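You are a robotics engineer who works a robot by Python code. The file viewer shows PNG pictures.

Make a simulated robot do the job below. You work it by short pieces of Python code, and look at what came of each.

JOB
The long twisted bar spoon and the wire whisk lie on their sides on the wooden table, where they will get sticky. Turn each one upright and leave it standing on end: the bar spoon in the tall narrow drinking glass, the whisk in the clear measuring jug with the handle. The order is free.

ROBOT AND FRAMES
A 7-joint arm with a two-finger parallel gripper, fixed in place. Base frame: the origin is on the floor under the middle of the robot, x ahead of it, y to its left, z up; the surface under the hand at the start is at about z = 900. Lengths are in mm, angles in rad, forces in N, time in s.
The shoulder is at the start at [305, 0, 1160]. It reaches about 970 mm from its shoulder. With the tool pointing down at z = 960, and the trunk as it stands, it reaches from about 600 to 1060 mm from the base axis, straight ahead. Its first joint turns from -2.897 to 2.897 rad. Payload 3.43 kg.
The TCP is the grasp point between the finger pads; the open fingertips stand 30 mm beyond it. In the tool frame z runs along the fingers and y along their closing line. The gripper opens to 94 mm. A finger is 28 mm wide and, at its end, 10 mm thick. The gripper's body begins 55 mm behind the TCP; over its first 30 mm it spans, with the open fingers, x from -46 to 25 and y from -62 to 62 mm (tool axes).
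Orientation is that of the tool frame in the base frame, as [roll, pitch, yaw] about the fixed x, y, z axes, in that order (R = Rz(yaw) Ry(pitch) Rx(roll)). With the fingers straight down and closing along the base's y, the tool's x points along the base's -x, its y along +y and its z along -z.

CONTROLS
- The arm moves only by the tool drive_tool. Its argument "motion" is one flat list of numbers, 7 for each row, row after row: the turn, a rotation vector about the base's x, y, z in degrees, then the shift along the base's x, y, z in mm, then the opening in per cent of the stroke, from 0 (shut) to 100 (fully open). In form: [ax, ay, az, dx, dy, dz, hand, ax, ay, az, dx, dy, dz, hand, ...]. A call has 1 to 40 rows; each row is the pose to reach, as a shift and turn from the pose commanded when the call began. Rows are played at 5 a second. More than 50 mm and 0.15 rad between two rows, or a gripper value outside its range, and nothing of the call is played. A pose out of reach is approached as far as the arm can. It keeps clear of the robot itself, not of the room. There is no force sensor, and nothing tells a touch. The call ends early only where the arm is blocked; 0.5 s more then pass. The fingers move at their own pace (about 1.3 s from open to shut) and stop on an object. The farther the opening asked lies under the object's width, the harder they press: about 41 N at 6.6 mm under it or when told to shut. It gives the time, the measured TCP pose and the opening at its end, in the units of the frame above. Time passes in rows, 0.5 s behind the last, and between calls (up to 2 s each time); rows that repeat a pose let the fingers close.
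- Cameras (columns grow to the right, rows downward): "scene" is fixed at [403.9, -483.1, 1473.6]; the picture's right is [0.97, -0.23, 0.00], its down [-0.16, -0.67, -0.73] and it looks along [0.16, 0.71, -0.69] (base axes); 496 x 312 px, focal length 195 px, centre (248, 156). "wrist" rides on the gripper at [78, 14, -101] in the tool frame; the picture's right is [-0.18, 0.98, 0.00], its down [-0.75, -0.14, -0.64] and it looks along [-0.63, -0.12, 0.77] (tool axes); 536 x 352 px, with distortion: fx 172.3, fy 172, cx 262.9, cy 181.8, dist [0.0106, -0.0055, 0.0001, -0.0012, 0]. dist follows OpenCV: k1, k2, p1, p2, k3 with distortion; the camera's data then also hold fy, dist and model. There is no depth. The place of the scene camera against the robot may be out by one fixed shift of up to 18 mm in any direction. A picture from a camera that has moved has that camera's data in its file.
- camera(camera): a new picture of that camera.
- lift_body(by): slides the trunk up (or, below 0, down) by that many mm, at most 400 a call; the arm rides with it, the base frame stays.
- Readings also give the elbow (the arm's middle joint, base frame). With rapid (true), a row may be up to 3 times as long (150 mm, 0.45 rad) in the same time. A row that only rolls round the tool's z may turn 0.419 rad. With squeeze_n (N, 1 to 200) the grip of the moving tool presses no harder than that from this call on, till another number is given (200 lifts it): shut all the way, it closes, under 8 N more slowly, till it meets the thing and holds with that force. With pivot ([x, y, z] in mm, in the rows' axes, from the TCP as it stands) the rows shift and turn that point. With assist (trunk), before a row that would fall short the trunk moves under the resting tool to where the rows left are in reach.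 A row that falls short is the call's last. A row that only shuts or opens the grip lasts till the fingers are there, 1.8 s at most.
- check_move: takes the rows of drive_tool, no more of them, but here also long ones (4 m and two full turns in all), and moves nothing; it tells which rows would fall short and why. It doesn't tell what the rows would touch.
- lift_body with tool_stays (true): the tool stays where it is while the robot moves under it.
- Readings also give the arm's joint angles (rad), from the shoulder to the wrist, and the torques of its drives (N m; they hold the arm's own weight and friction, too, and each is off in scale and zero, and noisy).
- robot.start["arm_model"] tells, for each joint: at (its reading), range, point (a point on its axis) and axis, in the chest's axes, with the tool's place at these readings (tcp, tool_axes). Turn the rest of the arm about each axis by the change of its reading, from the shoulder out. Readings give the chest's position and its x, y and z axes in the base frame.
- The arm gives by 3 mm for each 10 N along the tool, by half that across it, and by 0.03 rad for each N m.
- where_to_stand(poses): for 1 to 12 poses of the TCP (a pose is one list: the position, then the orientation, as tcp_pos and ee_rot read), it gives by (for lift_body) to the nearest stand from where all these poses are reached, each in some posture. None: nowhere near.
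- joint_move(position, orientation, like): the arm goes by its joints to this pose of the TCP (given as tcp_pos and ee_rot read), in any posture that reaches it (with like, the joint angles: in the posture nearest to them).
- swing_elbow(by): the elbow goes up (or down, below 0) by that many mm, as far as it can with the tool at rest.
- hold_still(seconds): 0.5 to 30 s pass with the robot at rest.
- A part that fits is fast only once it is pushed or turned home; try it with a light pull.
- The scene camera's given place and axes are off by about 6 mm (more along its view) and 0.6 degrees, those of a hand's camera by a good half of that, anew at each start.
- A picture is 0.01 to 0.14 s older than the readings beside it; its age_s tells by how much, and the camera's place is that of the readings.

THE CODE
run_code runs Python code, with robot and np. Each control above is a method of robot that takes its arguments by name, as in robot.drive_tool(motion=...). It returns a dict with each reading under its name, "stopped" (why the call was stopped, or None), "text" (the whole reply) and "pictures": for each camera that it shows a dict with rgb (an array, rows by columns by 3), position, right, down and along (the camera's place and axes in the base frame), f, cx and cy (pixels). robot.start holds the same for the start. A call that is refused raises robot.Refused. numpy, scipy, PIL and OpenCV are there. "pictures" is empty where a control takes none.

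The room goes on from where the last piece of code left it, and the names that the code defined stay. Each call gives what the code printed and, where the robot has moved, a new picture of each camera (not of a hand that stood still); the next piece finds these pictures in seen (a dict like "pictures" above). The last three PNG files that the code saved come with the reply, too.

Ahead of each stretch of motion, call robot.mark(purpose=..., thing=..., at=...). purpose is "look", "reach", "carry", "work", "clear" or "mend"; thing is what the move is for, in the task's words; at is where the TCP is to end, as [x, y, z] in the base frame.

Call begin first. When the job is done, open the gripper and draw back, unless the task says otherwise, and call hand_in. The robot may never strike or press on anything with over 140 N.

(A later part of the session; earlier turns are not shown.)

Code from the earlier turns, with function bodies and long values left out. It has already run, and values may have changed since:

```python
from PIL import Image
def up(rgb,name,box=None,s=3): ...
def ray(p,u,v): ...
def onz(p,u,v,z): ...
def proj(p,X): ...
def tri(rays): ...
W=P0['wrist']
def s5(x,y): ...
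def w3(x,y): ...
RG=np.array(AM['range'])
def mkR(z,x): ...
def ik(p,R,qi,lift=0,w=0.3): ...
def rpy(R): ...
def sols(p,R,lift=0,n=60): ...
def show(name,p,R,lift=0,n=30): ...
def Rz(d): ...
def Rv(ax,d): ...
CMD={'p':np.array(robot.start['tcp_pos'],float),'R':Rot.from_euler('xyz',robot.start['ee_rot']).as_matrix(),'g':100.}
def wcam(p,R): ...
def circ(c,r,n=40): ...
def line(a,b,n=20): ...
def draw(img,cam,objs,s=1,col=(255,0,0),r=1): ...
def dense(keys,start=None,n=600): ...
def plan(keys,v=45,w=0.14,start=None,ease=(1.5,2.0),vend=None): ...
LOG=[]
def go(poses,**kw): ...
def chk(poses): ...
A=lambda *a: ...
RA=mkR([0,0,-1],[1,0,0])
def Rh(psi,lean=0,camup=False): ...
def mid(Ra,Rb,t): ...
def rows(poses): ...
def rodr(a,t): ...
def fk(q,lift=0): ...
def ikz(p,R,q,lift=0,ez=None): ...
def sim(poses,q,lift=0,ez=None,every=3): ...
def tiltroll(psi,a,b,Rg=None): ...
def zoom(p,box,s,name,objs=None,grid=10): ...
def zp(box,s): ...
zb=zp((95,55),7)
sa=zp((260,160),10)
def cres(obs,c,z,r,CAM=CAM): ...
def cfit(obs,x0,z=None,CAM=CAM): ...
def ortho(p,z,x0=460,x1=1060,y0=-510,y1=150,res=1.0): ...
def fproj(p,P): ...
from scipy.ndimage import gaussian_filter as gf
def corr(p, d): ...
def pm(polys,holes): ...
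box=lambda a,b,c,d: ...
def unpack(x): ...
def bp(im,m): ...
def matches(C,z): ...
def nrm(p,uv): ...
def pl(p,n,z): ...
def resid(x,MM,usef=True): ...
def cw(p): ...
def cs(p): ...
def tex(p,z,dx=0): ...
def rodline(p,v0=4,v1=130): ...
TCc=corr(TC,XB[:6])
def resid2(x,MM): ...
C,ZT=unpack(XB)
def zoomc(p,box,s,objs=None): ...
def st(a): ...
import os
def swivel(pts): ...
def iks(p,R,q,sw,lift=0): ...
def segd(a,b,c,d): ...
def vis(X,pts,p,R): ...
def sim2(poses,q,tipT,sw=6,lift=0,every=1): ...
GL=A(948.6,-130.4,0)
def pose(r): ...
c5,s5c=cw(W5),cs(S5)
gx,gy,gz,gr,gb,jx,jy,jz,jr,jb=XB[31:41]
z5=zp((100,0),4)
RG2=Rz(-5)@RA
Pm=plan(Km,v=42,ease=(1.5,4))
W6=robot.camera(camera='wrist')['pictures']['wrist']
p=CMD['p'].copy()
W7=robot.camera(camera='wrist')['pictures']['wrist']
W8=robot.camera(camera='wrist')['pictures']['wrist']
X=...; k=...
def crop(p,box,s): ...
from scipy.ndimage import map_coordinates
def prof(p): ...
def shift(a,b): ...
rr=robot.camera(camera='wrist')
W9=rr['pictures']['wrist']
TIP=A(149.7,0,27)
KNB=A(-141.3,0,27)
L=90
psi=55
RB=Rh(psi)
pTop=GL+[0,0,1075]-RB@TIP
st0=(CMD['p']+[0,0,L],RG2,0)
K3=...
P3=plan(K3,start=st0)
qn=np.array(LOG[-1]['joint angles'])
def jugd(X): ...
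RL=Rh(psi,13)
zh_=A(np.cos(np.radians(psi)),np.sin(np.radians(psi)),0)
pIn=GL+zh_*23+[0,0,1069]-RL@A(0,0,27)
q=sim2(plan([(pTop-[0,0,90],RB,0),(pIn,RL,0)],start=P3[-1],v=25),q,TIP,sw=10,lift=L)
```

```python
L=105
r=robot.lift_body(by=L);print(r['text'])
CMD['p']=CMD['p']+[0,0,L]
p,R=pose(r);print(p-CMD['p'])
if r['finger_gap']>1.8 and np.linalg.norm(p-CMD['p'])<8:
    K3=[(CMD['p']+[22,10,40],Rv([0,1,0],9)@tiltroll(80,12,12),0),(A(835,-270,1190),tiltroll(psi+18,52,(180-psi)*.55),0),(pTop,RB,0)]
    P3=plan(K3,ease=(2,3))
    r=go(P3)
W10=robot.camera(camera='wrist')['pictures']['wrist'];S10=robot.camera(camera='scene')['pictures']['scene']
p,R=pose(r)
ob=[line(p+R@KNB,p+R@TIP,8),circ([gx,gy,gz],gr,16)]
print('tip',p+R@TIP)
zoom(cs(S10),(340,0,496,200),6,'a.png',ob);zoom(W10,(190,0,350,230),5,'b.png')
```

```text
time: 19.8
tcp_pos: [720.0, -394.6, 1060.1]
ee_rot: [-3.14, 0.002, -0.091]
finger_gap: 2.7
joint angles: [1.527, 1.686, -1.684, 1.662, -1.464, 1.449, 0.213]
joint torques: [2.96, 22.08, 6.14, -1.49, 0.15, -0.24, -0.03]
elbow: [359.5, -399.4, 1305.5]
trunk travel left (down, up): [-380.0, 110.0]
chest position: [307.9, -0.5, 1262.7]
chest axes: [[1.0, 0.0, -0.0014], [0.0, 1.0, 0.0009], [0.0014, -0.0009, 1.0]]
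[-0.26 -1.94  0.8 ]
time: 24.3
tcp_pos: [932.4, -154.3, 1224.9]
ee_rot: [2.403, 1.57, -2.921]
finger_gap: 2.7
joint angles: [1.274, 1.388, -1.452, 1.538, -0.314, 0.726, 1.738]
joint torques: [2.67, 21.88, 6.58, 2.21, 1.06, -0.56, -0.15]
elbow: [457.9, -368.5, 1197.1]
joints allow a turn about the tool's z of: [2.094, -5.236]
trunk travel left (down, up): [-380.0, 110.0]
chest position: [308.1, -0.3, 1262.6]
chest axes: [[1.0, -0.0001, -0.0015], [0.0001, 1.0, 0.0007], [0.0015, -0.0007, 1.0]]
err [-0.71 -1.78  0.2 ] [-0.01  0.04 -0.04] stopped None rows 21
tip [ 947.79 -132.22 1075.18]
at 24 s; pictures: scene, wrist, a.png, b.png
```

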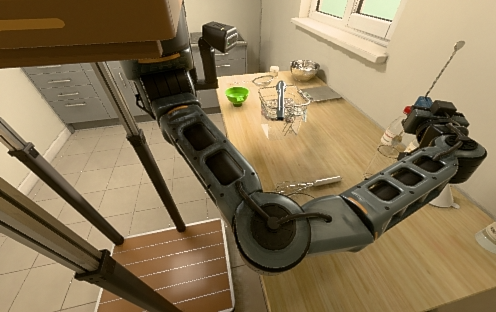

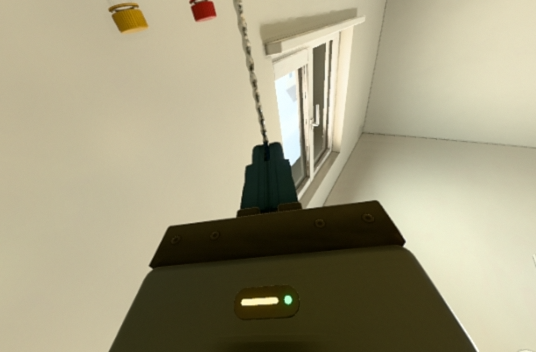

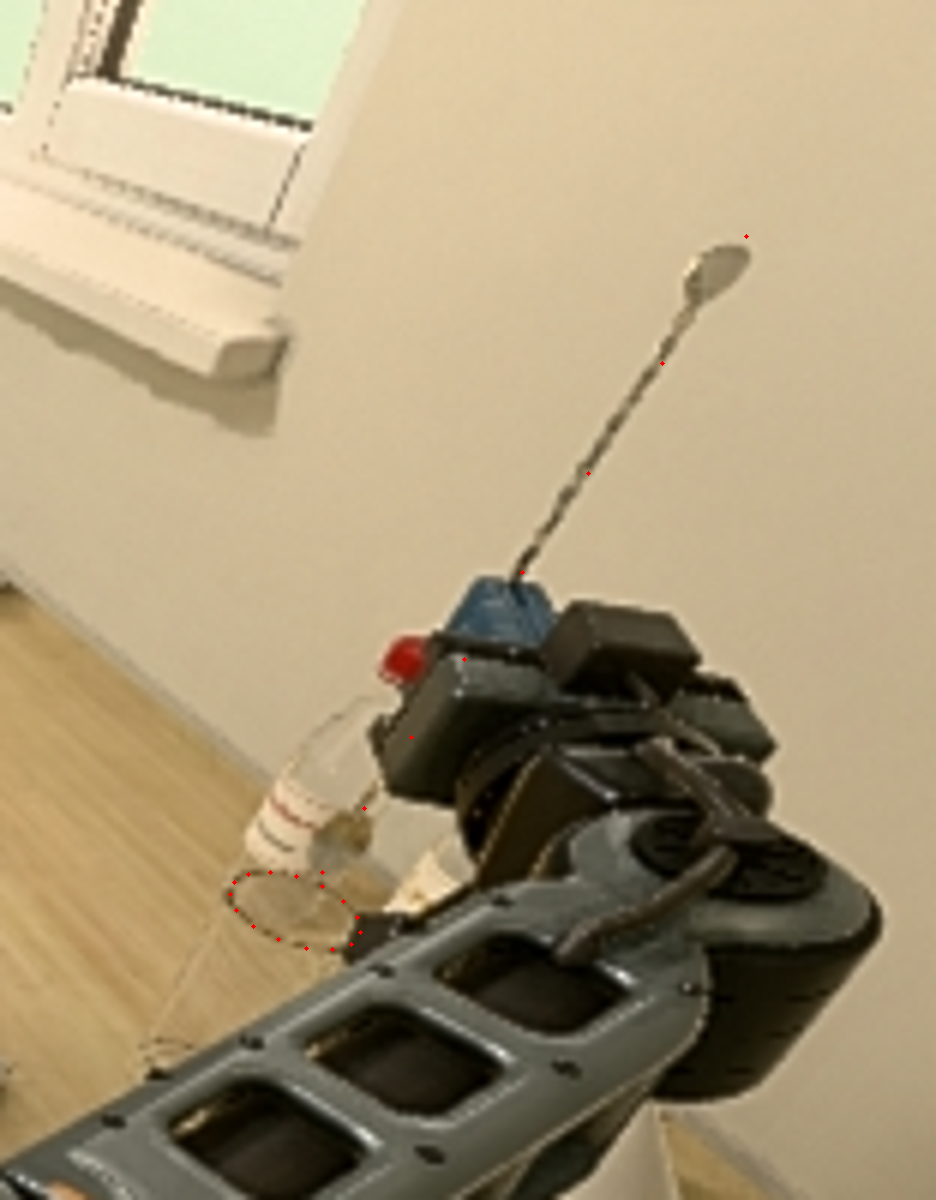

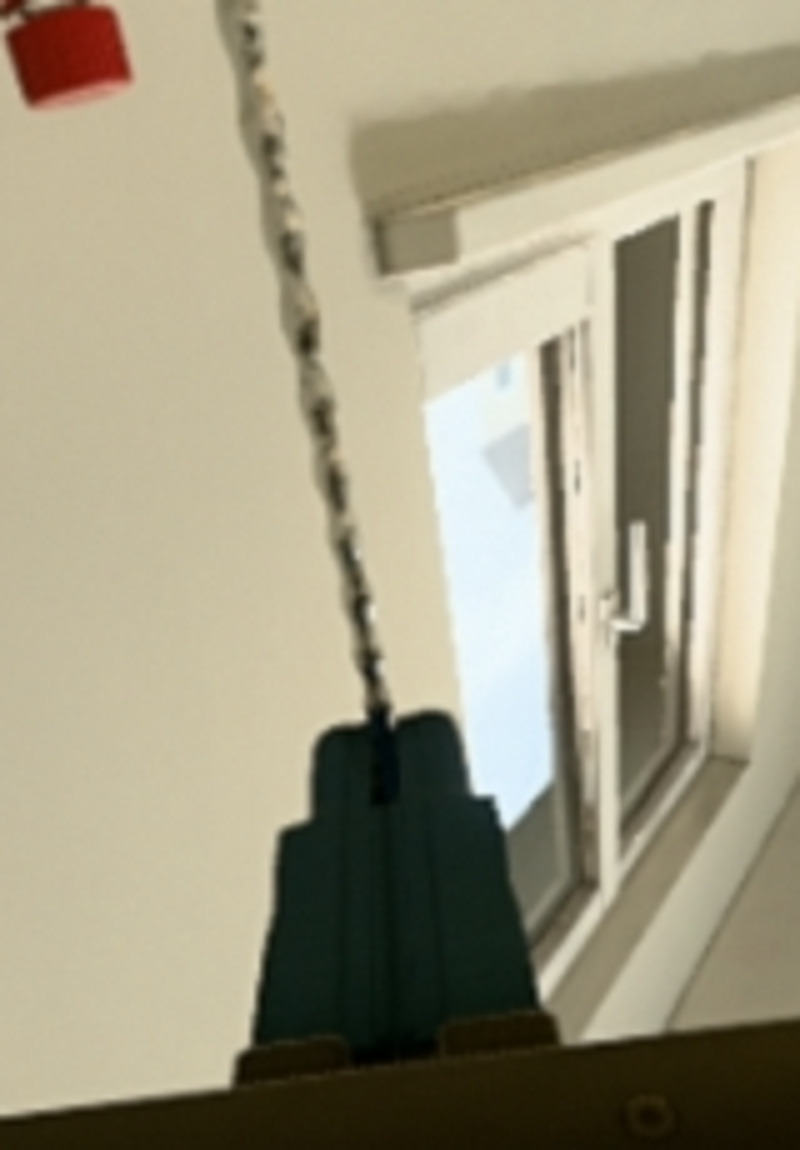

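```python
s10=cs(S10)
bowl=np.array([p+R@A(129.7+20*np.cos(a),12.5*np.sin(a),27) for a in np.linspace(0,2*np.pi,13)])
a=np.hstack([zoomc(s10,(372,120,412,165),14),zoomc(s10,(372,120,412,165),14,[bowl,circ([gx,gy,gz],gr,16)])])
Image.fromarray(a.astype(np.uint8)).save('a.png')
zk=zp((340,0),6)
for n,uv,X in [('knob centre',zk(716,273),p+R@A(-131,0,27)),('rod at fingers',zk(519,574),p+R@A(-16,0,27))]:
    o,d=ray(s10,*uv);t=(X-o)@d;print(n,'offset in tool axes',R.T@(o+d*t-X))
qn=np.array(LOG[-1]['joint angles']);print(swivel(fk(qn,L)[2]))
Kin=[(pTop-[0,0,90],RB,0),(pIn,RL,0)]
for dz in (0,90):
    q=ikz(p,R,qn,L,1197+dz)
    for pp_,RR_,g in plan(Kin,v=25): q=ikz(pp_,RR_,q,L)
    pts=fk(q,L)[2];print(dz,q,pts[3],pts[5],'forearm axis to jug',jugd(line(pts[3],pts[5])))
os.remove('t.png')
```

```text
knob centre offset in tool axes [1.43 1.35 0.27]
rod at fingers offset in tool axes [ 0.61  0.47 -0.04]
-12.032502313145821
0 [ 1.21  1.35 -1.66  1.45 -0.43  0.69  1.66] [ 480.57 -351.83 1170.54] [ 832.19 -296.76 1121.23] forearm axis to jug 99.18075103116558
90 [ 1.16  1.58 -1.96  1.45  0.18  0.66  1.24] [ 502.19 -352.37 1252.01] [ 832.2  -296.78 1121.21] forearm axis to jug 125.54680016003054
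at 24 s; pictures: a.png
```

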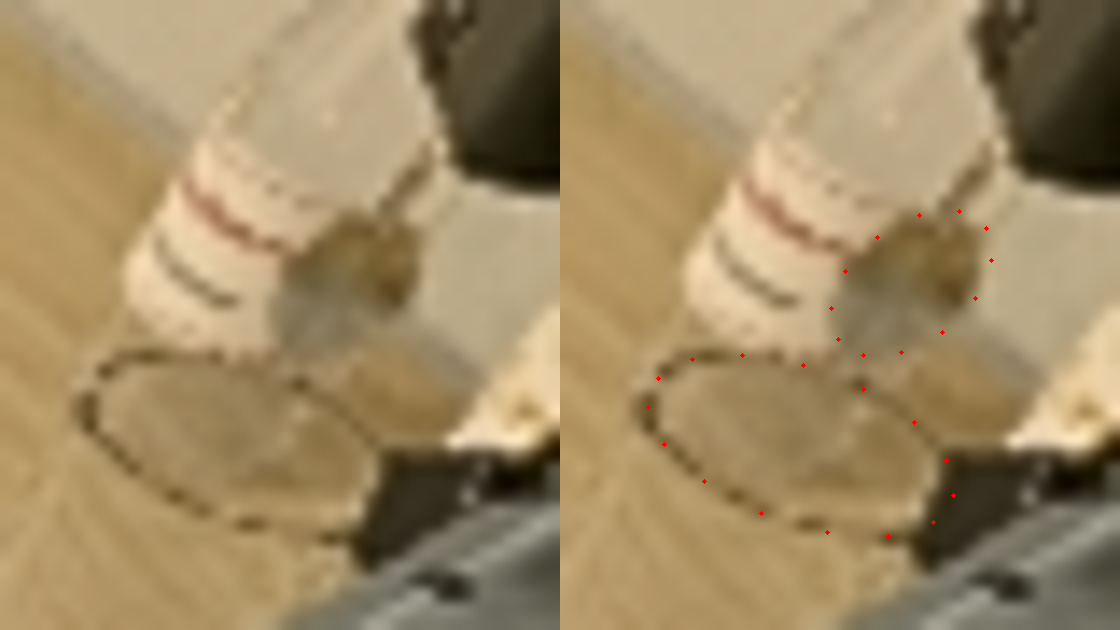

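```python
q=np.array([1.527,1.686,-1.684,1.662,-1.464,1.449,0.213])
for pp_,RR_,g in P3: q=ikz(pp_,RR_,q,L)
print('model',q,fk(q,L)[2][3],'real',qn)
Pin=plan(Kin,v=25,ease=(1.5,3))
for pp_,RR_,g in Pin:
    t=pp_+RR_@TIP;fe=pp_+RR_@A(14,0,30);d=RR_[:,0];s=(gz-t[2])/d[2];rim=t+d*s
    print(pp_.round(),'tip',(t-GL).round(),'finger edge z %.0f'%fe[2],'shaft at rim',np.round((rim-GL)[:2]@zh_[:2]))
chk(Pin)
```

```text
model [ 1.27  1.38 -1.45  1.53 -0.32  0.73  1.74] [ 460.63 -365.76 1191.96] real [ 1.27  1.39 -1.45  1.54 -0.31  0.73  1.74]
[ 933. -153. 1217.] tip [  -0.    0. 1067.] finger edge z 1203 shaft at rim -0.0
[ 933. -153. 1196.] tip [  -0.    0. 1046.] finger edge z 1182 shaft at rim -0.0
[ 933. -153. 1173.] tip [  -0.    0. 1023.] finger edge z 1159 shaft at rim -0.0
[ 933. -153. 1150.] tip [   0.   -0. 1000.] finger edge z 1136 shaft at rim -0.0
[ 933. -152. 1127.] tip [ -0.  -0. 977.] finger edge z 1113 shaft at rim 0.0
[ 937. -147. 1105.] tip [ -2.  -2. 954.] finger edge z 1089 shaft at rim 3.0
[ 942. -140. 1088.] tip [ -4.  -6. 936.] finger edge z 1070 shaft at rim 10.0
[ 946. -135. 1078.] tip [ -6.  -8. 926.] finger edge z 1058 shaft at rim 16.0
[ 947. -133. 1075.] tip [ -6.  -9. 923.] finger edge z 1055 shaft at rim 18.0
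every row is in reach
at 24 s; pictures: scene, wrist
```

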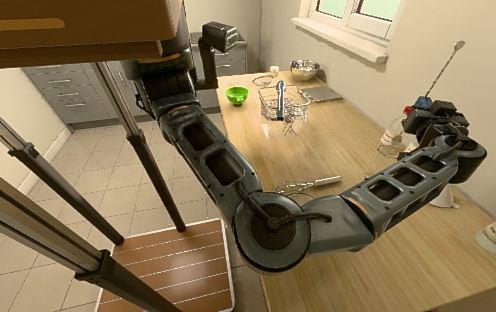

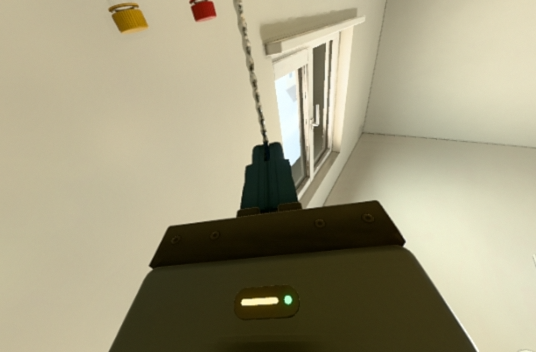

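```python
Kin=[(pTop-[0,0,90],RB,0),(pIn+zh_*2-[0,0,2.5],RL,0)]
r=go(plan(Kin,v=26,ease=(1.5,3)))
W11=robot.camera(camera='wrist')['pictures']['wrist'];S11=robot.camera(camera='scene')['pictures']['scene']
p,R=pose(r);print('tip',p+R@TIP-GL,'finger edge',p+R@A(14,0,30)-GL)
ob=[line(p+R@KNB,p+R@TIP,8),circ([gx,gy,gz],gr,16),circ([gx,gy,ZT],gb,12)]
zoom(cs(S11),(340,60,460,210),7,'a.png',ob);zoom(cw(W11),(130,0,400,230),5,'b.png',ob)
```

```text
time: 26.6
tcp_pos: [945.3, -132.4, 1074.7]
ee_rot: [-3.138, 1.342, -2.176]
finger_gap: 2.7
joint angles: [1.211, 1.344, -1.658, 1.459, -0.442, 0.693, 1.672]
joint torques: [2.51, 22.52, 6.27, 1.66, 1.03, -0.42, -0.07]
elbow: [478.2, -352.0, 1173.5]
joints allow a turn about the tool's z of: [2.269, -5.061]
trunk travel left (down, up): [-380.0, 110.0]
chest position: [308.1, -0.2, 1262.7]
chest axes: [[1.0, 0.0, -0.0015], [0.0, 1.0, 0.0006], [0.0015, -0.0006, 1.0]]
err [-2.55 -0.93  2.13] [-0.12  0.02  0.12] stopped None rows 9
tip [ -7.58  -8.35 922.78] finger edge [  11.61   19.36 1054.26]
at 27 s; pictures: scene, wrist, a.png, b.png
```

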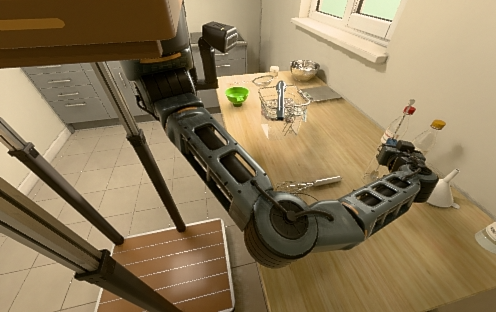

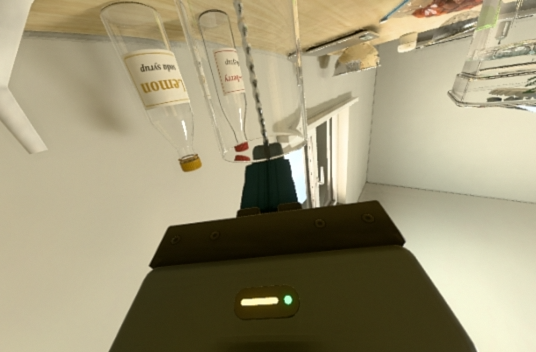

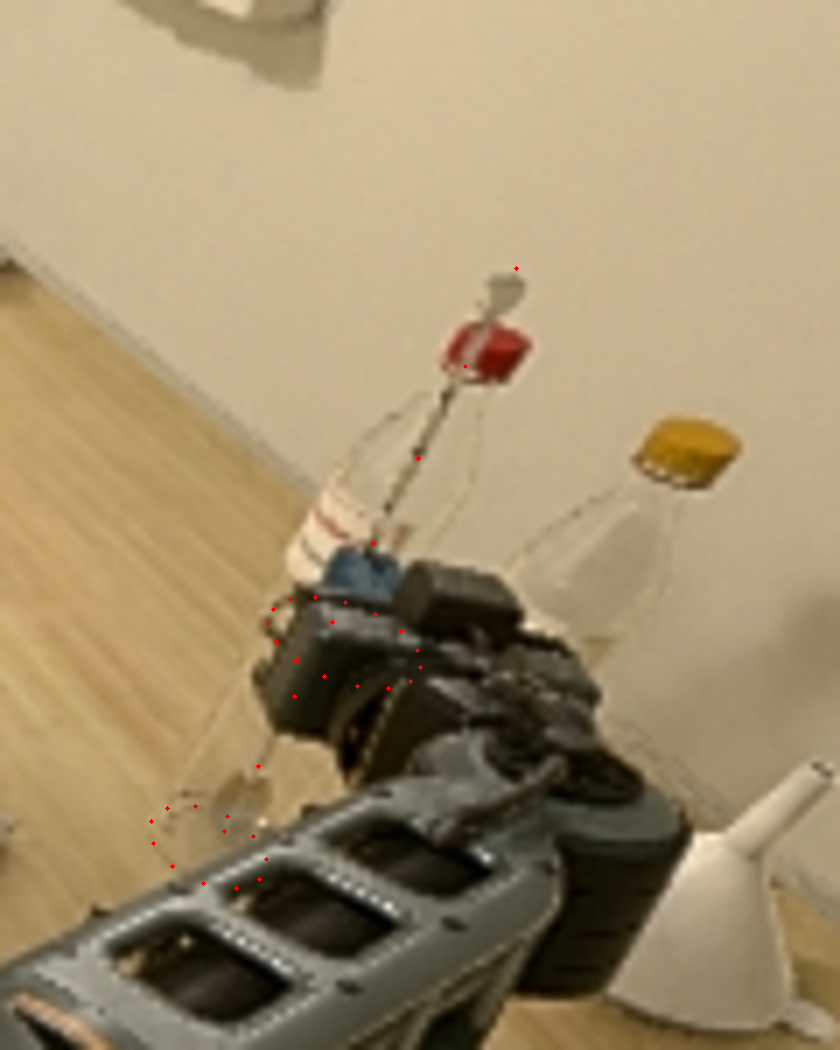

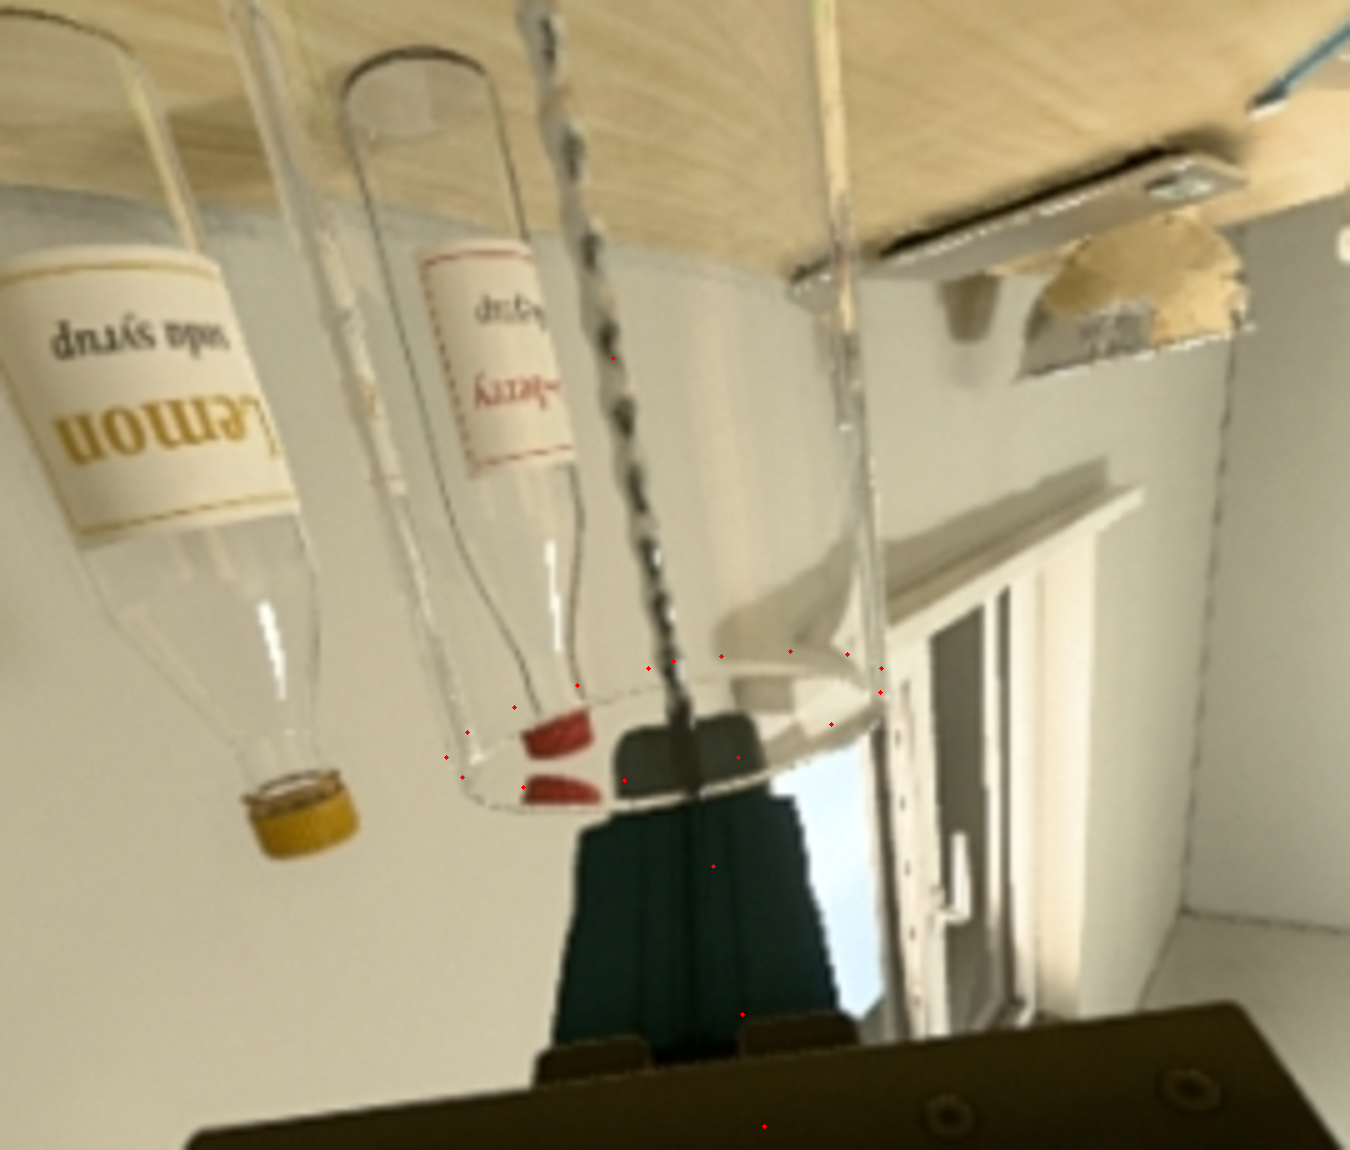

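```python
c7=cw(W7)
zoom(c7,(0,160,160,310),8,'a.png')
for n,obs in [('hend',[(C['W1'],zb(1497,333)),(c5,z5(570,268)),(C['S'],sa(808,187))]),('hstart',[(C['W1'],zb(1092,297)),(c5,z5(727,411)),(C['S'],sa(540,237))]),('tip',[(C['W1'],zb(448,225)),(c5,z5(886,568)),(C['W2'],w3(312,690))])]:
    print(n,tri([ray(c_,*uv) for c_,uv in obs]))
def bx(lo,hi,n=4): return np.array(np.meshgrid(*[np.linspace(a,b,n) for a,b in zip(lo,hi)])).reshape(3,-1).T
def hand(g):
    h=g*0.47
    return np.vstack([bx([-14,h,-55],[14,h+18,30]),bx([-14,-h-18,-55],[14,-h,30]),bx([-46,-62,-85],[25,62,-55],6),bx([-42,-50,-170],[42,50,-85]),bx([60,-15,-135],[110,38,-85])])
def glassd(X):
    d=np.hypot(np.maximum(np.hypot(X[:,0]-gx,X[:,1]-gy)-33,0),np.maximum(X[:,2]-1050,0))
    a=GL+zh_*27+[0,0,1050];b=GL+zh_*75+[0,0,1195];u=np.clip((X-a)@(b-a)/((b-a)@(b-a)),0,1)[:,None]
    return min(d.min(),np.linalg.norm(X-(a+(b-a)*u),axis=1).min()-3)
def simN(poses,q,lift,obj=None,every=1):
    for i,(p,R,g) in enumerate(poses):
        q=ikz(p,R,q,lift);pts=fk(q,lift)[2];H=p+hand(g)@R.T
        s='%d %s q%s m%.2f el%s hand:glass %.0f jug %.0f minz %.0f forearm-jug %.0f'%(i,p.round(),q,np.min(np.minimum(q-RG[:,0],RG[:,1]-q)),pts[3].round(),glassd(H),jugd(H),H[:,2].min(),jugd(line(pts[3],pts[5])))
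        if obj is not None: O_=p+obj@R.T;s+=' obj: jug %.0f minz %.0f glass %.0f'%(jugd(O_),O_[:,2].min(),glassd(O_))
        if i%every==0 or i==len(poses)-1: print(s)
    return q
qn=np.array(LOG[-1]['joint angles'])
RC=Rz(3)@RA
p0=CMD['p'].copy();zt=RL[:,2]
Kc=[(p0-zt*55+[0,0,6],RL,30)]
K4=Kc+[(A(835,-175,1075),tiltroll(psi+15,38,60),45),(A(768,-107,985),RC,50)]
P4=plan(K4,start=(p0,RL,30));q=simN(P4,qn,L)
q=simN(plan([(A(768,-107,932),RC,45)],start=P4[-1]),q,L)
```

```text
hend (array([ 839.3 , -102.85,  911.49]), [1.030373297312466, 1.6673467032397749, 2.376505932955166])
hstart (array([ 726.6 , -109.21,  919.69]), [0.7143285110860788, 0.7882868989800256, 1.273926050854854])
tip (array([ 565.01, -113.8 ,  926.91]), [2.3835067638734393, 7.509538621274687, 5.837586917395931])
0 [ 940. -143. 1078.] q[ 1.23  1.35 -1.66  1.46 -0.44  0.72  1.67] m0.82 el[ 473. -355. 1170.] hand:glass 7 jug 113 minz 990 forearm-jug 101
1 [ 918. -175. 1091.] q[ 1.3   1.37 -1.65  1.48 -0.43  0.77  1.67] m0.80 el[ 448. -368. 1178.] hand:glass 20 jug 96 minz 1003 forearm-jug 114
2 [ 891. -175. 1090.] q[ 1.35  1.4  -1.67  1.54 -0.48  0.8   1.63] m0.77 el[ 430. -377. 1189.] hand:glass 22 jug 82 minz 1005 forearm-jug 124
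3 [ 881. -175. 1089.] q[ 1.36  1.43 -1.67  1.56 -0.53  0.84  1.57] m0.73 el[ 429. -379. 1203.] hand:glass 25 jug 86 minz 1010 forearm-jug 136
4 [ 873. -175. 1087.] q[ 1.35  1.46 -1.68  1.56 -0.58  0.88  1.51] m0.70 el[ 431. -381. 1216.] hand:glass 28 jug 94 minz 1017 forearm-jug 149
5 [ 867. -175. 1086.] q[ 1.35  1.5  -1.69  1.57 -0.63  0.91  1.45] m0.67 el[ 434. -381. 1229.] hand:glass 29 jug 101 minz 1026 forearm-jug 160
6 [ 861. -175. 1084.] q[ 1.34  1.53 -1.7   1.59 -0.68  0.94  1.39] m0.63 el[ 437. -381. 1243.] hand:glass 30 jug 105 minz 1036 forearm-jug 171
7 [ 855. -175. 1083.] q[ 1.33  1.57 -1.7   1.6  -0.74  0.96  1.34] m0.60 el[ 440. -380. 1256.] hand:glass 32 jug 105 minz 1039 forearm-jug 182
8 [ 850. -175. 1081.] q[ 1.32  1.6  -1.71  1.62 -0.8   0.98  1.28] m0.56 el[ 443. -379. 1270.] hand:glass 34 jug 106 minz 1035 forearm-jug 192
9 [ 843. -175. 1078.] q[ 1.32  1.64 -1.72  1.65 -0.85  1.    1.23] m0.53 el[ 445. -378. 1283.] hand:glass 37 jug 107 minz 1031 forearm-jug 201
10 [ 834. -175. 1075.] q[ 1.31  1.67 -1.74  1.67 -0.91  1.02  1.17] m0.50 el[ 447. -376. 1296.] hand:glass 42 jug 105 minz 1027 forearm-jug 209
11 [ 824. -173. 1069.] q[ 1.3   1.69 -1.75  1.7  -0.96  1.05  1.11] m0.47 el[ 450. -374. 1306.] hand:glass 50 jug 101 minz 1022 forearm-jug 214
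12 [ 816. -168. 1062.] q[ 1.29  1.72 -1.77  1.74 -1.02  1.06  1.06] m0.45 el[ 455. -371. 1314.] hand:glass 59 jug 98 minz 1016 forearm-jug 216
13 [ 807. -162. 1053.] q[ 1.27  1.74 -1.79  1.77 -1.07  1.07  1.01] m0.43 el[ 461. -368. 1322.] hand:glass 70 jug 95 minz 1008 forearm-jug 216
14 [ 800. -154. 1043.] q[ 1.25  1.76 -1.81  1.81 -1.14  1.08  0.96] m0.41 el[ 469. -363. 1328.] hand:glass 82 jug 94 minz 1000 forearm-jug 215
15 [ 793. -145. 1032.] q[ 1.22  1.77 -1.84  1.85 -1.2   1.08  0.92] m0.39 el[ 479. -358. 1334.] hand:glass 81 jug 95 minz 991 forearm-jug 215
16 [ 786. -136. 1021.] q[ 1.19  1.79 -1.87  1.89 -1.27  1.09  0.89] m0.38 el[ 489. -351. 1339.] hand:glass 64 jug 97 minz 983 forearm-jug 216
17 [ 780. -127. 1009.] q[ 1.15  1.8  -1.9   1.93 -1.34  1.09  0.86] m0.36 el[ 502. -344. 1343.] hand:glass 51 jug 100 minz 974 forearm-jug 214
18 [ 774. -117.  997.] q[ 1.11  1.81 -1.94  1.96 -1.42  1.1   0.83] m0.35 el[ 515. -335. 1346.] hand:glass 45 jug 106 minz 964 forearm-jug 212
19 [ 769. -109.  988.] q[ 1.07  1.82 -1.97  1.99 -1.47  1.1   0.81] m0.34 el[ 526. -327. 1347.] hand:glass 42 jug 110 minz 957 forearm-jug 211
20 [ 768. -107.  985.] q[ 1.06  1.82 -1.98  1.99 -1.49  1.1   0.81] m0.34 el[ 530. -325. 1348.] hand:glass 41 jug 112 minz 955 forearm-jug 210
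0 [ 768. -107.  971.] q[ 1.05  1.8  -2.    1.99 -1.52  1.09  0.82] m0.36 el[ 533. -325. 1339.] hand:glass 37 jug 112 minz 941 forearm-jug 200
1 [ 768. -107.  942.] q[ 1.04  1.76 -2.04  1.97 -1.57  1.07  0.83] m0.41 el[ 540. -324. 1320.] hand:glass 36 jug 112 minz 912 forearm-jug 177
2 [ 768. -107.  932.] q[ 1.03  1.74 -2.06  1.96 -1.59  1.06  0.84] m0.42 el[ 542. -324. 1313.] hand:glass 36 jug 112 minz 902 forearm-jug 170
at 27 s; pictures: a.png
```

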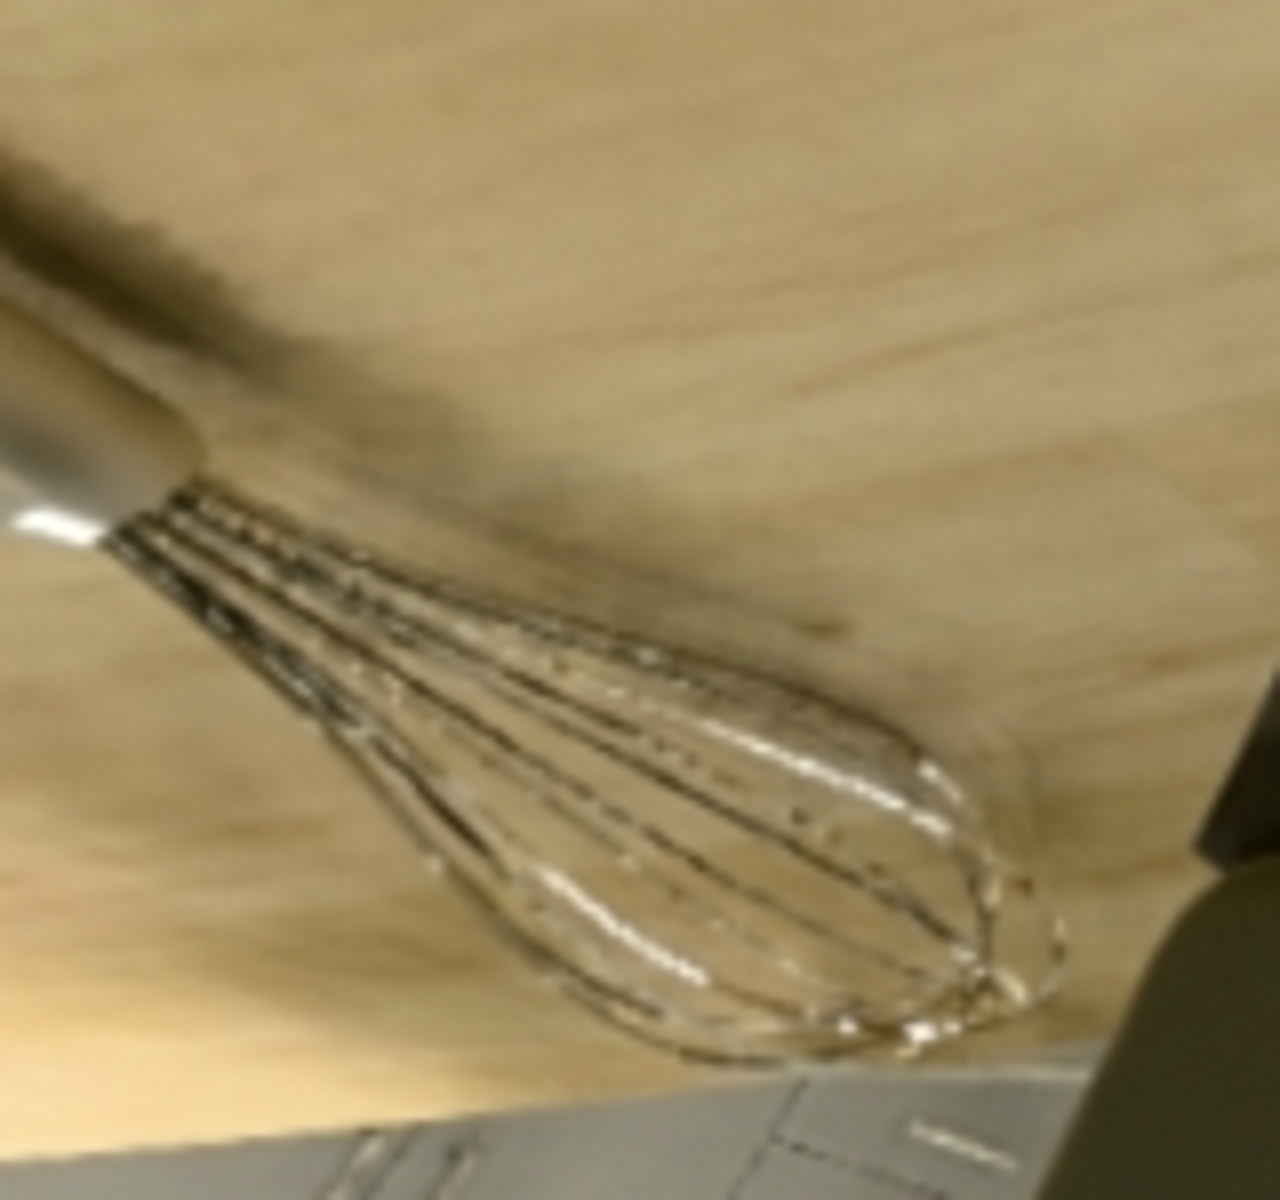

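```python
robot.mark(purpose="clear",thing="bar spoon",at=[915,-176,1091])
r=go([(p0,RL,28)])
W12=robot.camera(camera='wrist')['pictures']['wrist'];S12=robot.camera(camera='scene')['pictures']['scene']
zoom(cs(S12),(340,60,460,210),7,'a.png');zoom(cw(W12),(130,0,400,230),5,'b.png')
```

```text
time: 27.3
tcp_pos: [945.5, -132.8, 1074.9]
ee_rot: [-3.142, 1.342, -2.182]
finger_gap: 25.7
joint angles: [1.211, 1.346, -1.658, 1.457, -0.44, 0.695, 1.672]
joint torques: [3.07, 21.5, 6.43, 2.4, 0.92, -0.42, -0.21]
elbow: [478.2, -352.0, 1173.5]
joints allow a turn about the tool's z of: [2.269, -5.061]
trunk travel left (down, up): [-380.0, 110.0]
chest position: [308.1, -0.2, 1262.6]
chest axes: [[1.0, 0.0, -0.0015], [0.0, 1.0, 0.0006], [0.0015, -0.0006, 1.0]]
err [-2.35 -1.33  2.33] [-0.09  0.07  0.  ] stopped None rows 1
at 27 s; pictures: scene, wrist, a.png, b.png
```

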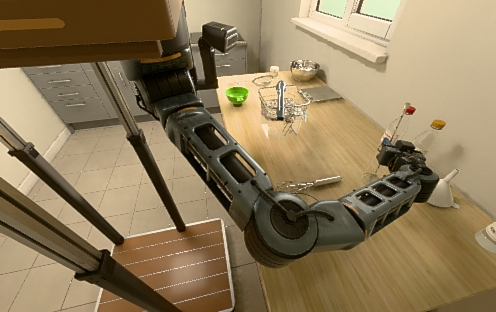

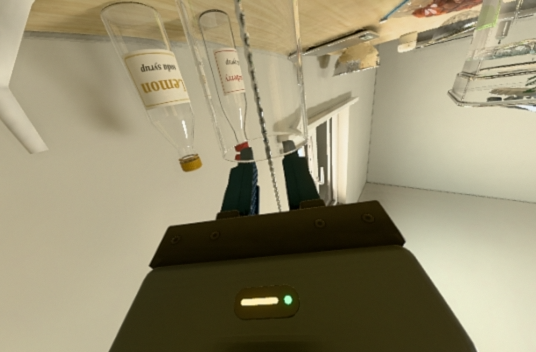

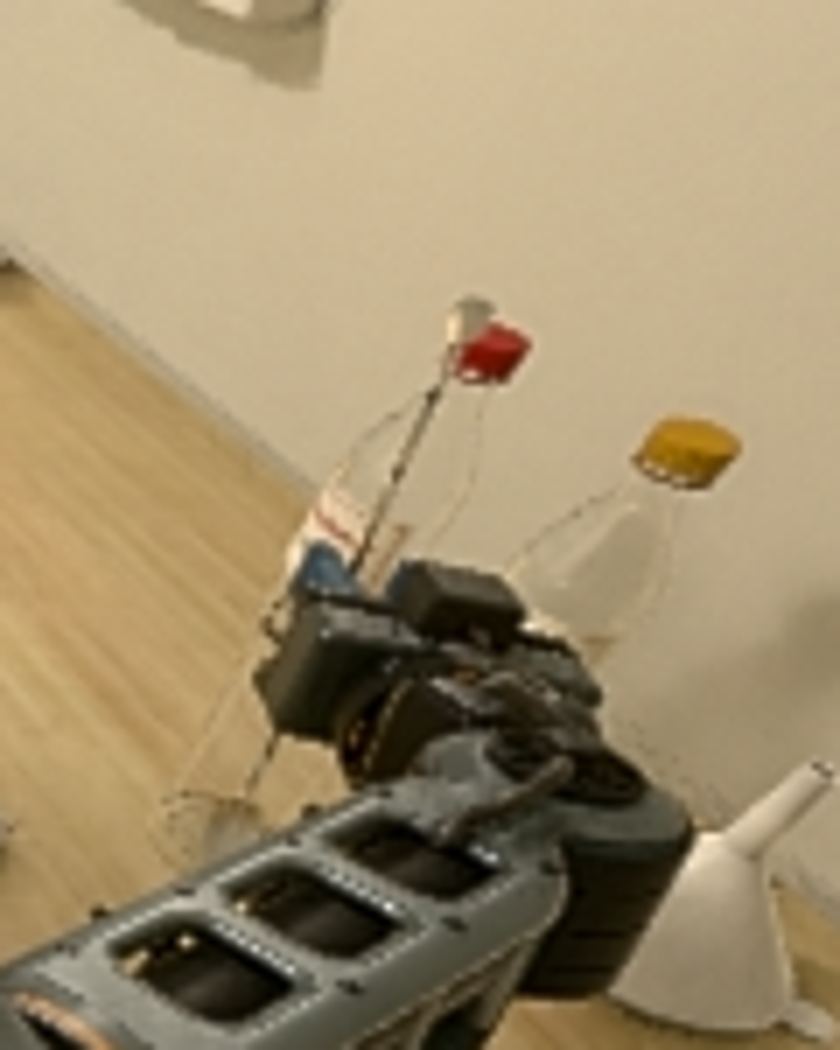

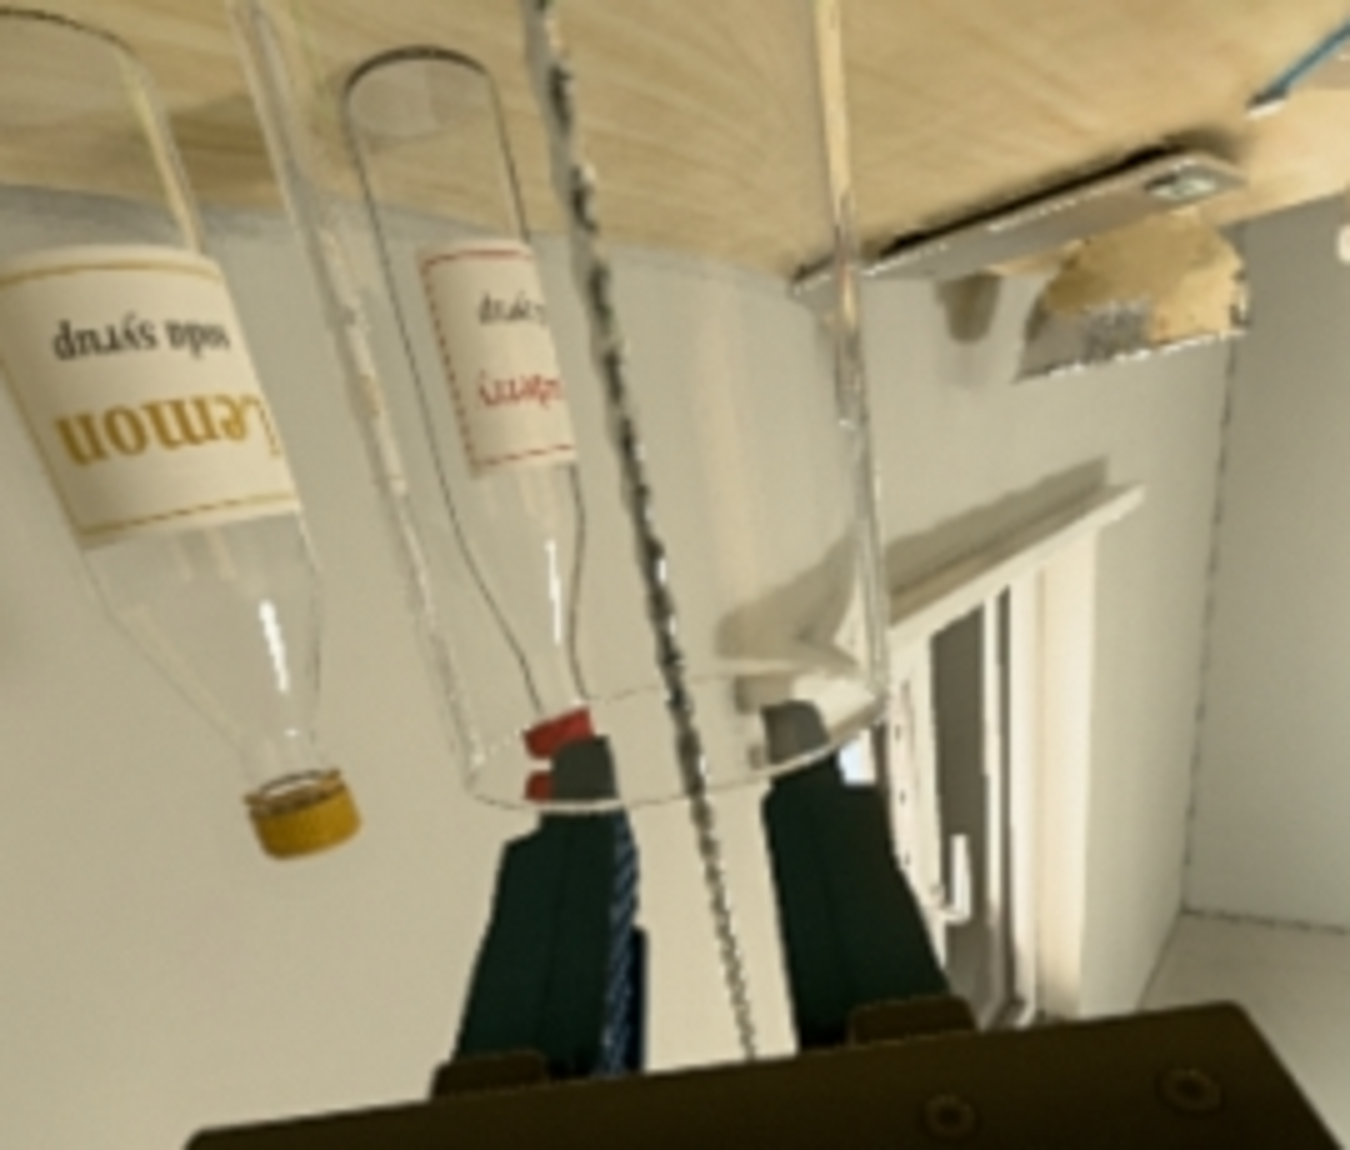

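```python
r=go(plan([(p0-zt*58+[0,0,5],RL,30)],v=35,ease=(1,1)))
pW=A(768,-106.9,931)
robot.mark(purpose="reach",thing="wire whisk",at=[768,-107,932])
K4=[(A(838,-160,1070),tiltroll(psi+15,38,60),45),(pW+[0,0,48],RC,50),(pW,RC,50)]
P4=plan(K4,v=36,ease=(1.5,3))
q=simN(P4,np.array(r['joint angles']),L,every=2)
ok=min(glassd(p+hand(g)@R.T) for p,R,g in P4)>17
print(ok)
if ok:
    r=go(P4)
    W13=robot.camera(camera='wrist')['pictures']['wrist'];S13=robot.camera(camera='scene')['pictures']['scene']
    zoom(cw(W13),(170,0,370,230),5,'b.png')
```

```text
time: 28.9
tcp_pos: [915.7, -181.9, 1092.3]
ee_rot: [-3.142, 1.344, -2.182]
finger_gap: 28.1
joint angles: [1.311, 1.368, -1.648, 1.475, -0.421, 0.78, 1.665]
joint torques: [2.76, 22.27, 5.86, 1.54, 0.94, -0.39, -0.1]
elbow: [445.2, -372.9, 1180.0]
joints allow a turn about the tool's z of: [2.269, -5.061]
trunk travel left (down, up): [-380.0, 110.0]
chest position: [308.1, -0.3, 1262.7]
chest axes: [[1.0, -0.0001, -0.0015], [0.0001, 1.0, 0.0007], [0.0015, -0.0007, 1.0]]
err [ 0.27 -4.14  1.68] [0.01 0.   0.  ] stopped None rows 3
0 [ 913. -178. 1091.] q[ 1.31  1.38 -1.66  1.48 -0.44  0.79  1.65] m0.78 el[ 445. -370. 1184.] hand:glass 20 jug 94 minz 1004 forearm-jug 119
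2 [ 897. -176. 1089.] q[ 1.31  1.45 -1.68  1.5  -0.54  0.85  1.55] m0.71 el[ 447. -374. 1211.] hand:glass 20 jug 104 minz 1015 forearm-jug 146
4 [ 881. -173. 1086.] q[ 1.31  1.52 -1.7   1.54 -0.65  0.9   1.44] m0.64 el[ 448. -377. 1238.] hand:glass 23 jug 115 minz 1031 forearm-jug 168
6 [ 864. -169. 1081.] q[ 1.31  1.59 -1.72  1.6  -0.76  0.94  1.33] m0.58 el[ 449. -377. 1264.] hand:glass 24 jug 114 minz 1036 forearm-jug 186
8 [ 845. -162. 1073.] q[ 1.3   1.65 -1.75  1.67 -0.87  0.97  1.23] m0.51 el[ 453. -375. 1289.] hand:glass 29 jug 111 minz 1026 forearm-jug 201
10 [ 826. -154. 1064.] q[ 1.27  1.71 -1.77  1.73 -0.97  1.02  1.13] m0.45 el[ 461. -369. 1311.] hand:glass 47 jug 111 minz 1017 forearm-jug 213
12 [ 809. -143. 1055.] q[ 1.23  1.76 -1.8   1.79 -1.07  1.06  1.02] m0.41 el[ 474. -361. 1329.] hand:glass 71 jug 111 minz 1011 forearm-jug 223
14 [ 795. -131. 1044.] q[ 1.19  1.8  -1.84  1.85 -1.17  1.1   0.92] m0.36 el[ 489. -350. 1345.] hand:glass 79 jug 112 minz 1003 forearm-jug 231
16 [ 781. -119. 1027.] q[ 1.13  1.84 -1.89  1.93 -1.3   1.11  0.84] m0.33 el[ 506. -337. 1357.] hand:glass 64 jug 111 minz 991 forearm-jug 233
18 [ 768. -107.  984.] q[ 1.06  1.83 -1.99  1.99 -1.49  1.09  0.81] m0.34 el[ 531. -323. 1351.] hand:glass 41 jug 112 minz 954 forearm-jug 211
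20 [ 768. -107.  937.] q[ 1.03  1.76 -2.06  1.96 -1.57  1.05  0.83] m0.41 el[ 542. -322. 1320.] hand:glass 36 jug 112 minz 907 forearm-jug 174
21 [ 768. -107.  931.] q[ 1.02  1.75 -2.07  1.96 -1.59  1.05  0.84] m0.42 el[ 543. -322. 1316.] hand:glass 36 jug 112 minz 901 forearm-jug 170
True
time: 33.7
tcp_pos: [766.8, -106.4, 931.7]
ee_rot: [-3.141, 0.002, 0.053]
finger_gap: 46.5
joint angles: [1.033, 1.737, -2.053, 1.963, -1.599, 1.063, 0.845]
joint torques: [2.68, 20.14, 5.12, -1.09, -0.05, -0.28, -0.12]
elbow: [539.0, -327.8, 1312.8]
joints allow a turn about the tool's z of: [2.094, -3.84]
trunk travel left (down, up): [-380.0, 110.0]
chest position: [308.5, -0.0, 1262.3]
chest axes: [[1.0, 0.0001, -0.0015], [-0.0001, 1.0, 0.0004], [0.0015, -0.0004, 1.0]]
err [-1.2  0.5  0.7] [0.03 0.12 0.04] stopped None rows 22
at 34 s; pictures: scene, wrist, b.png
```

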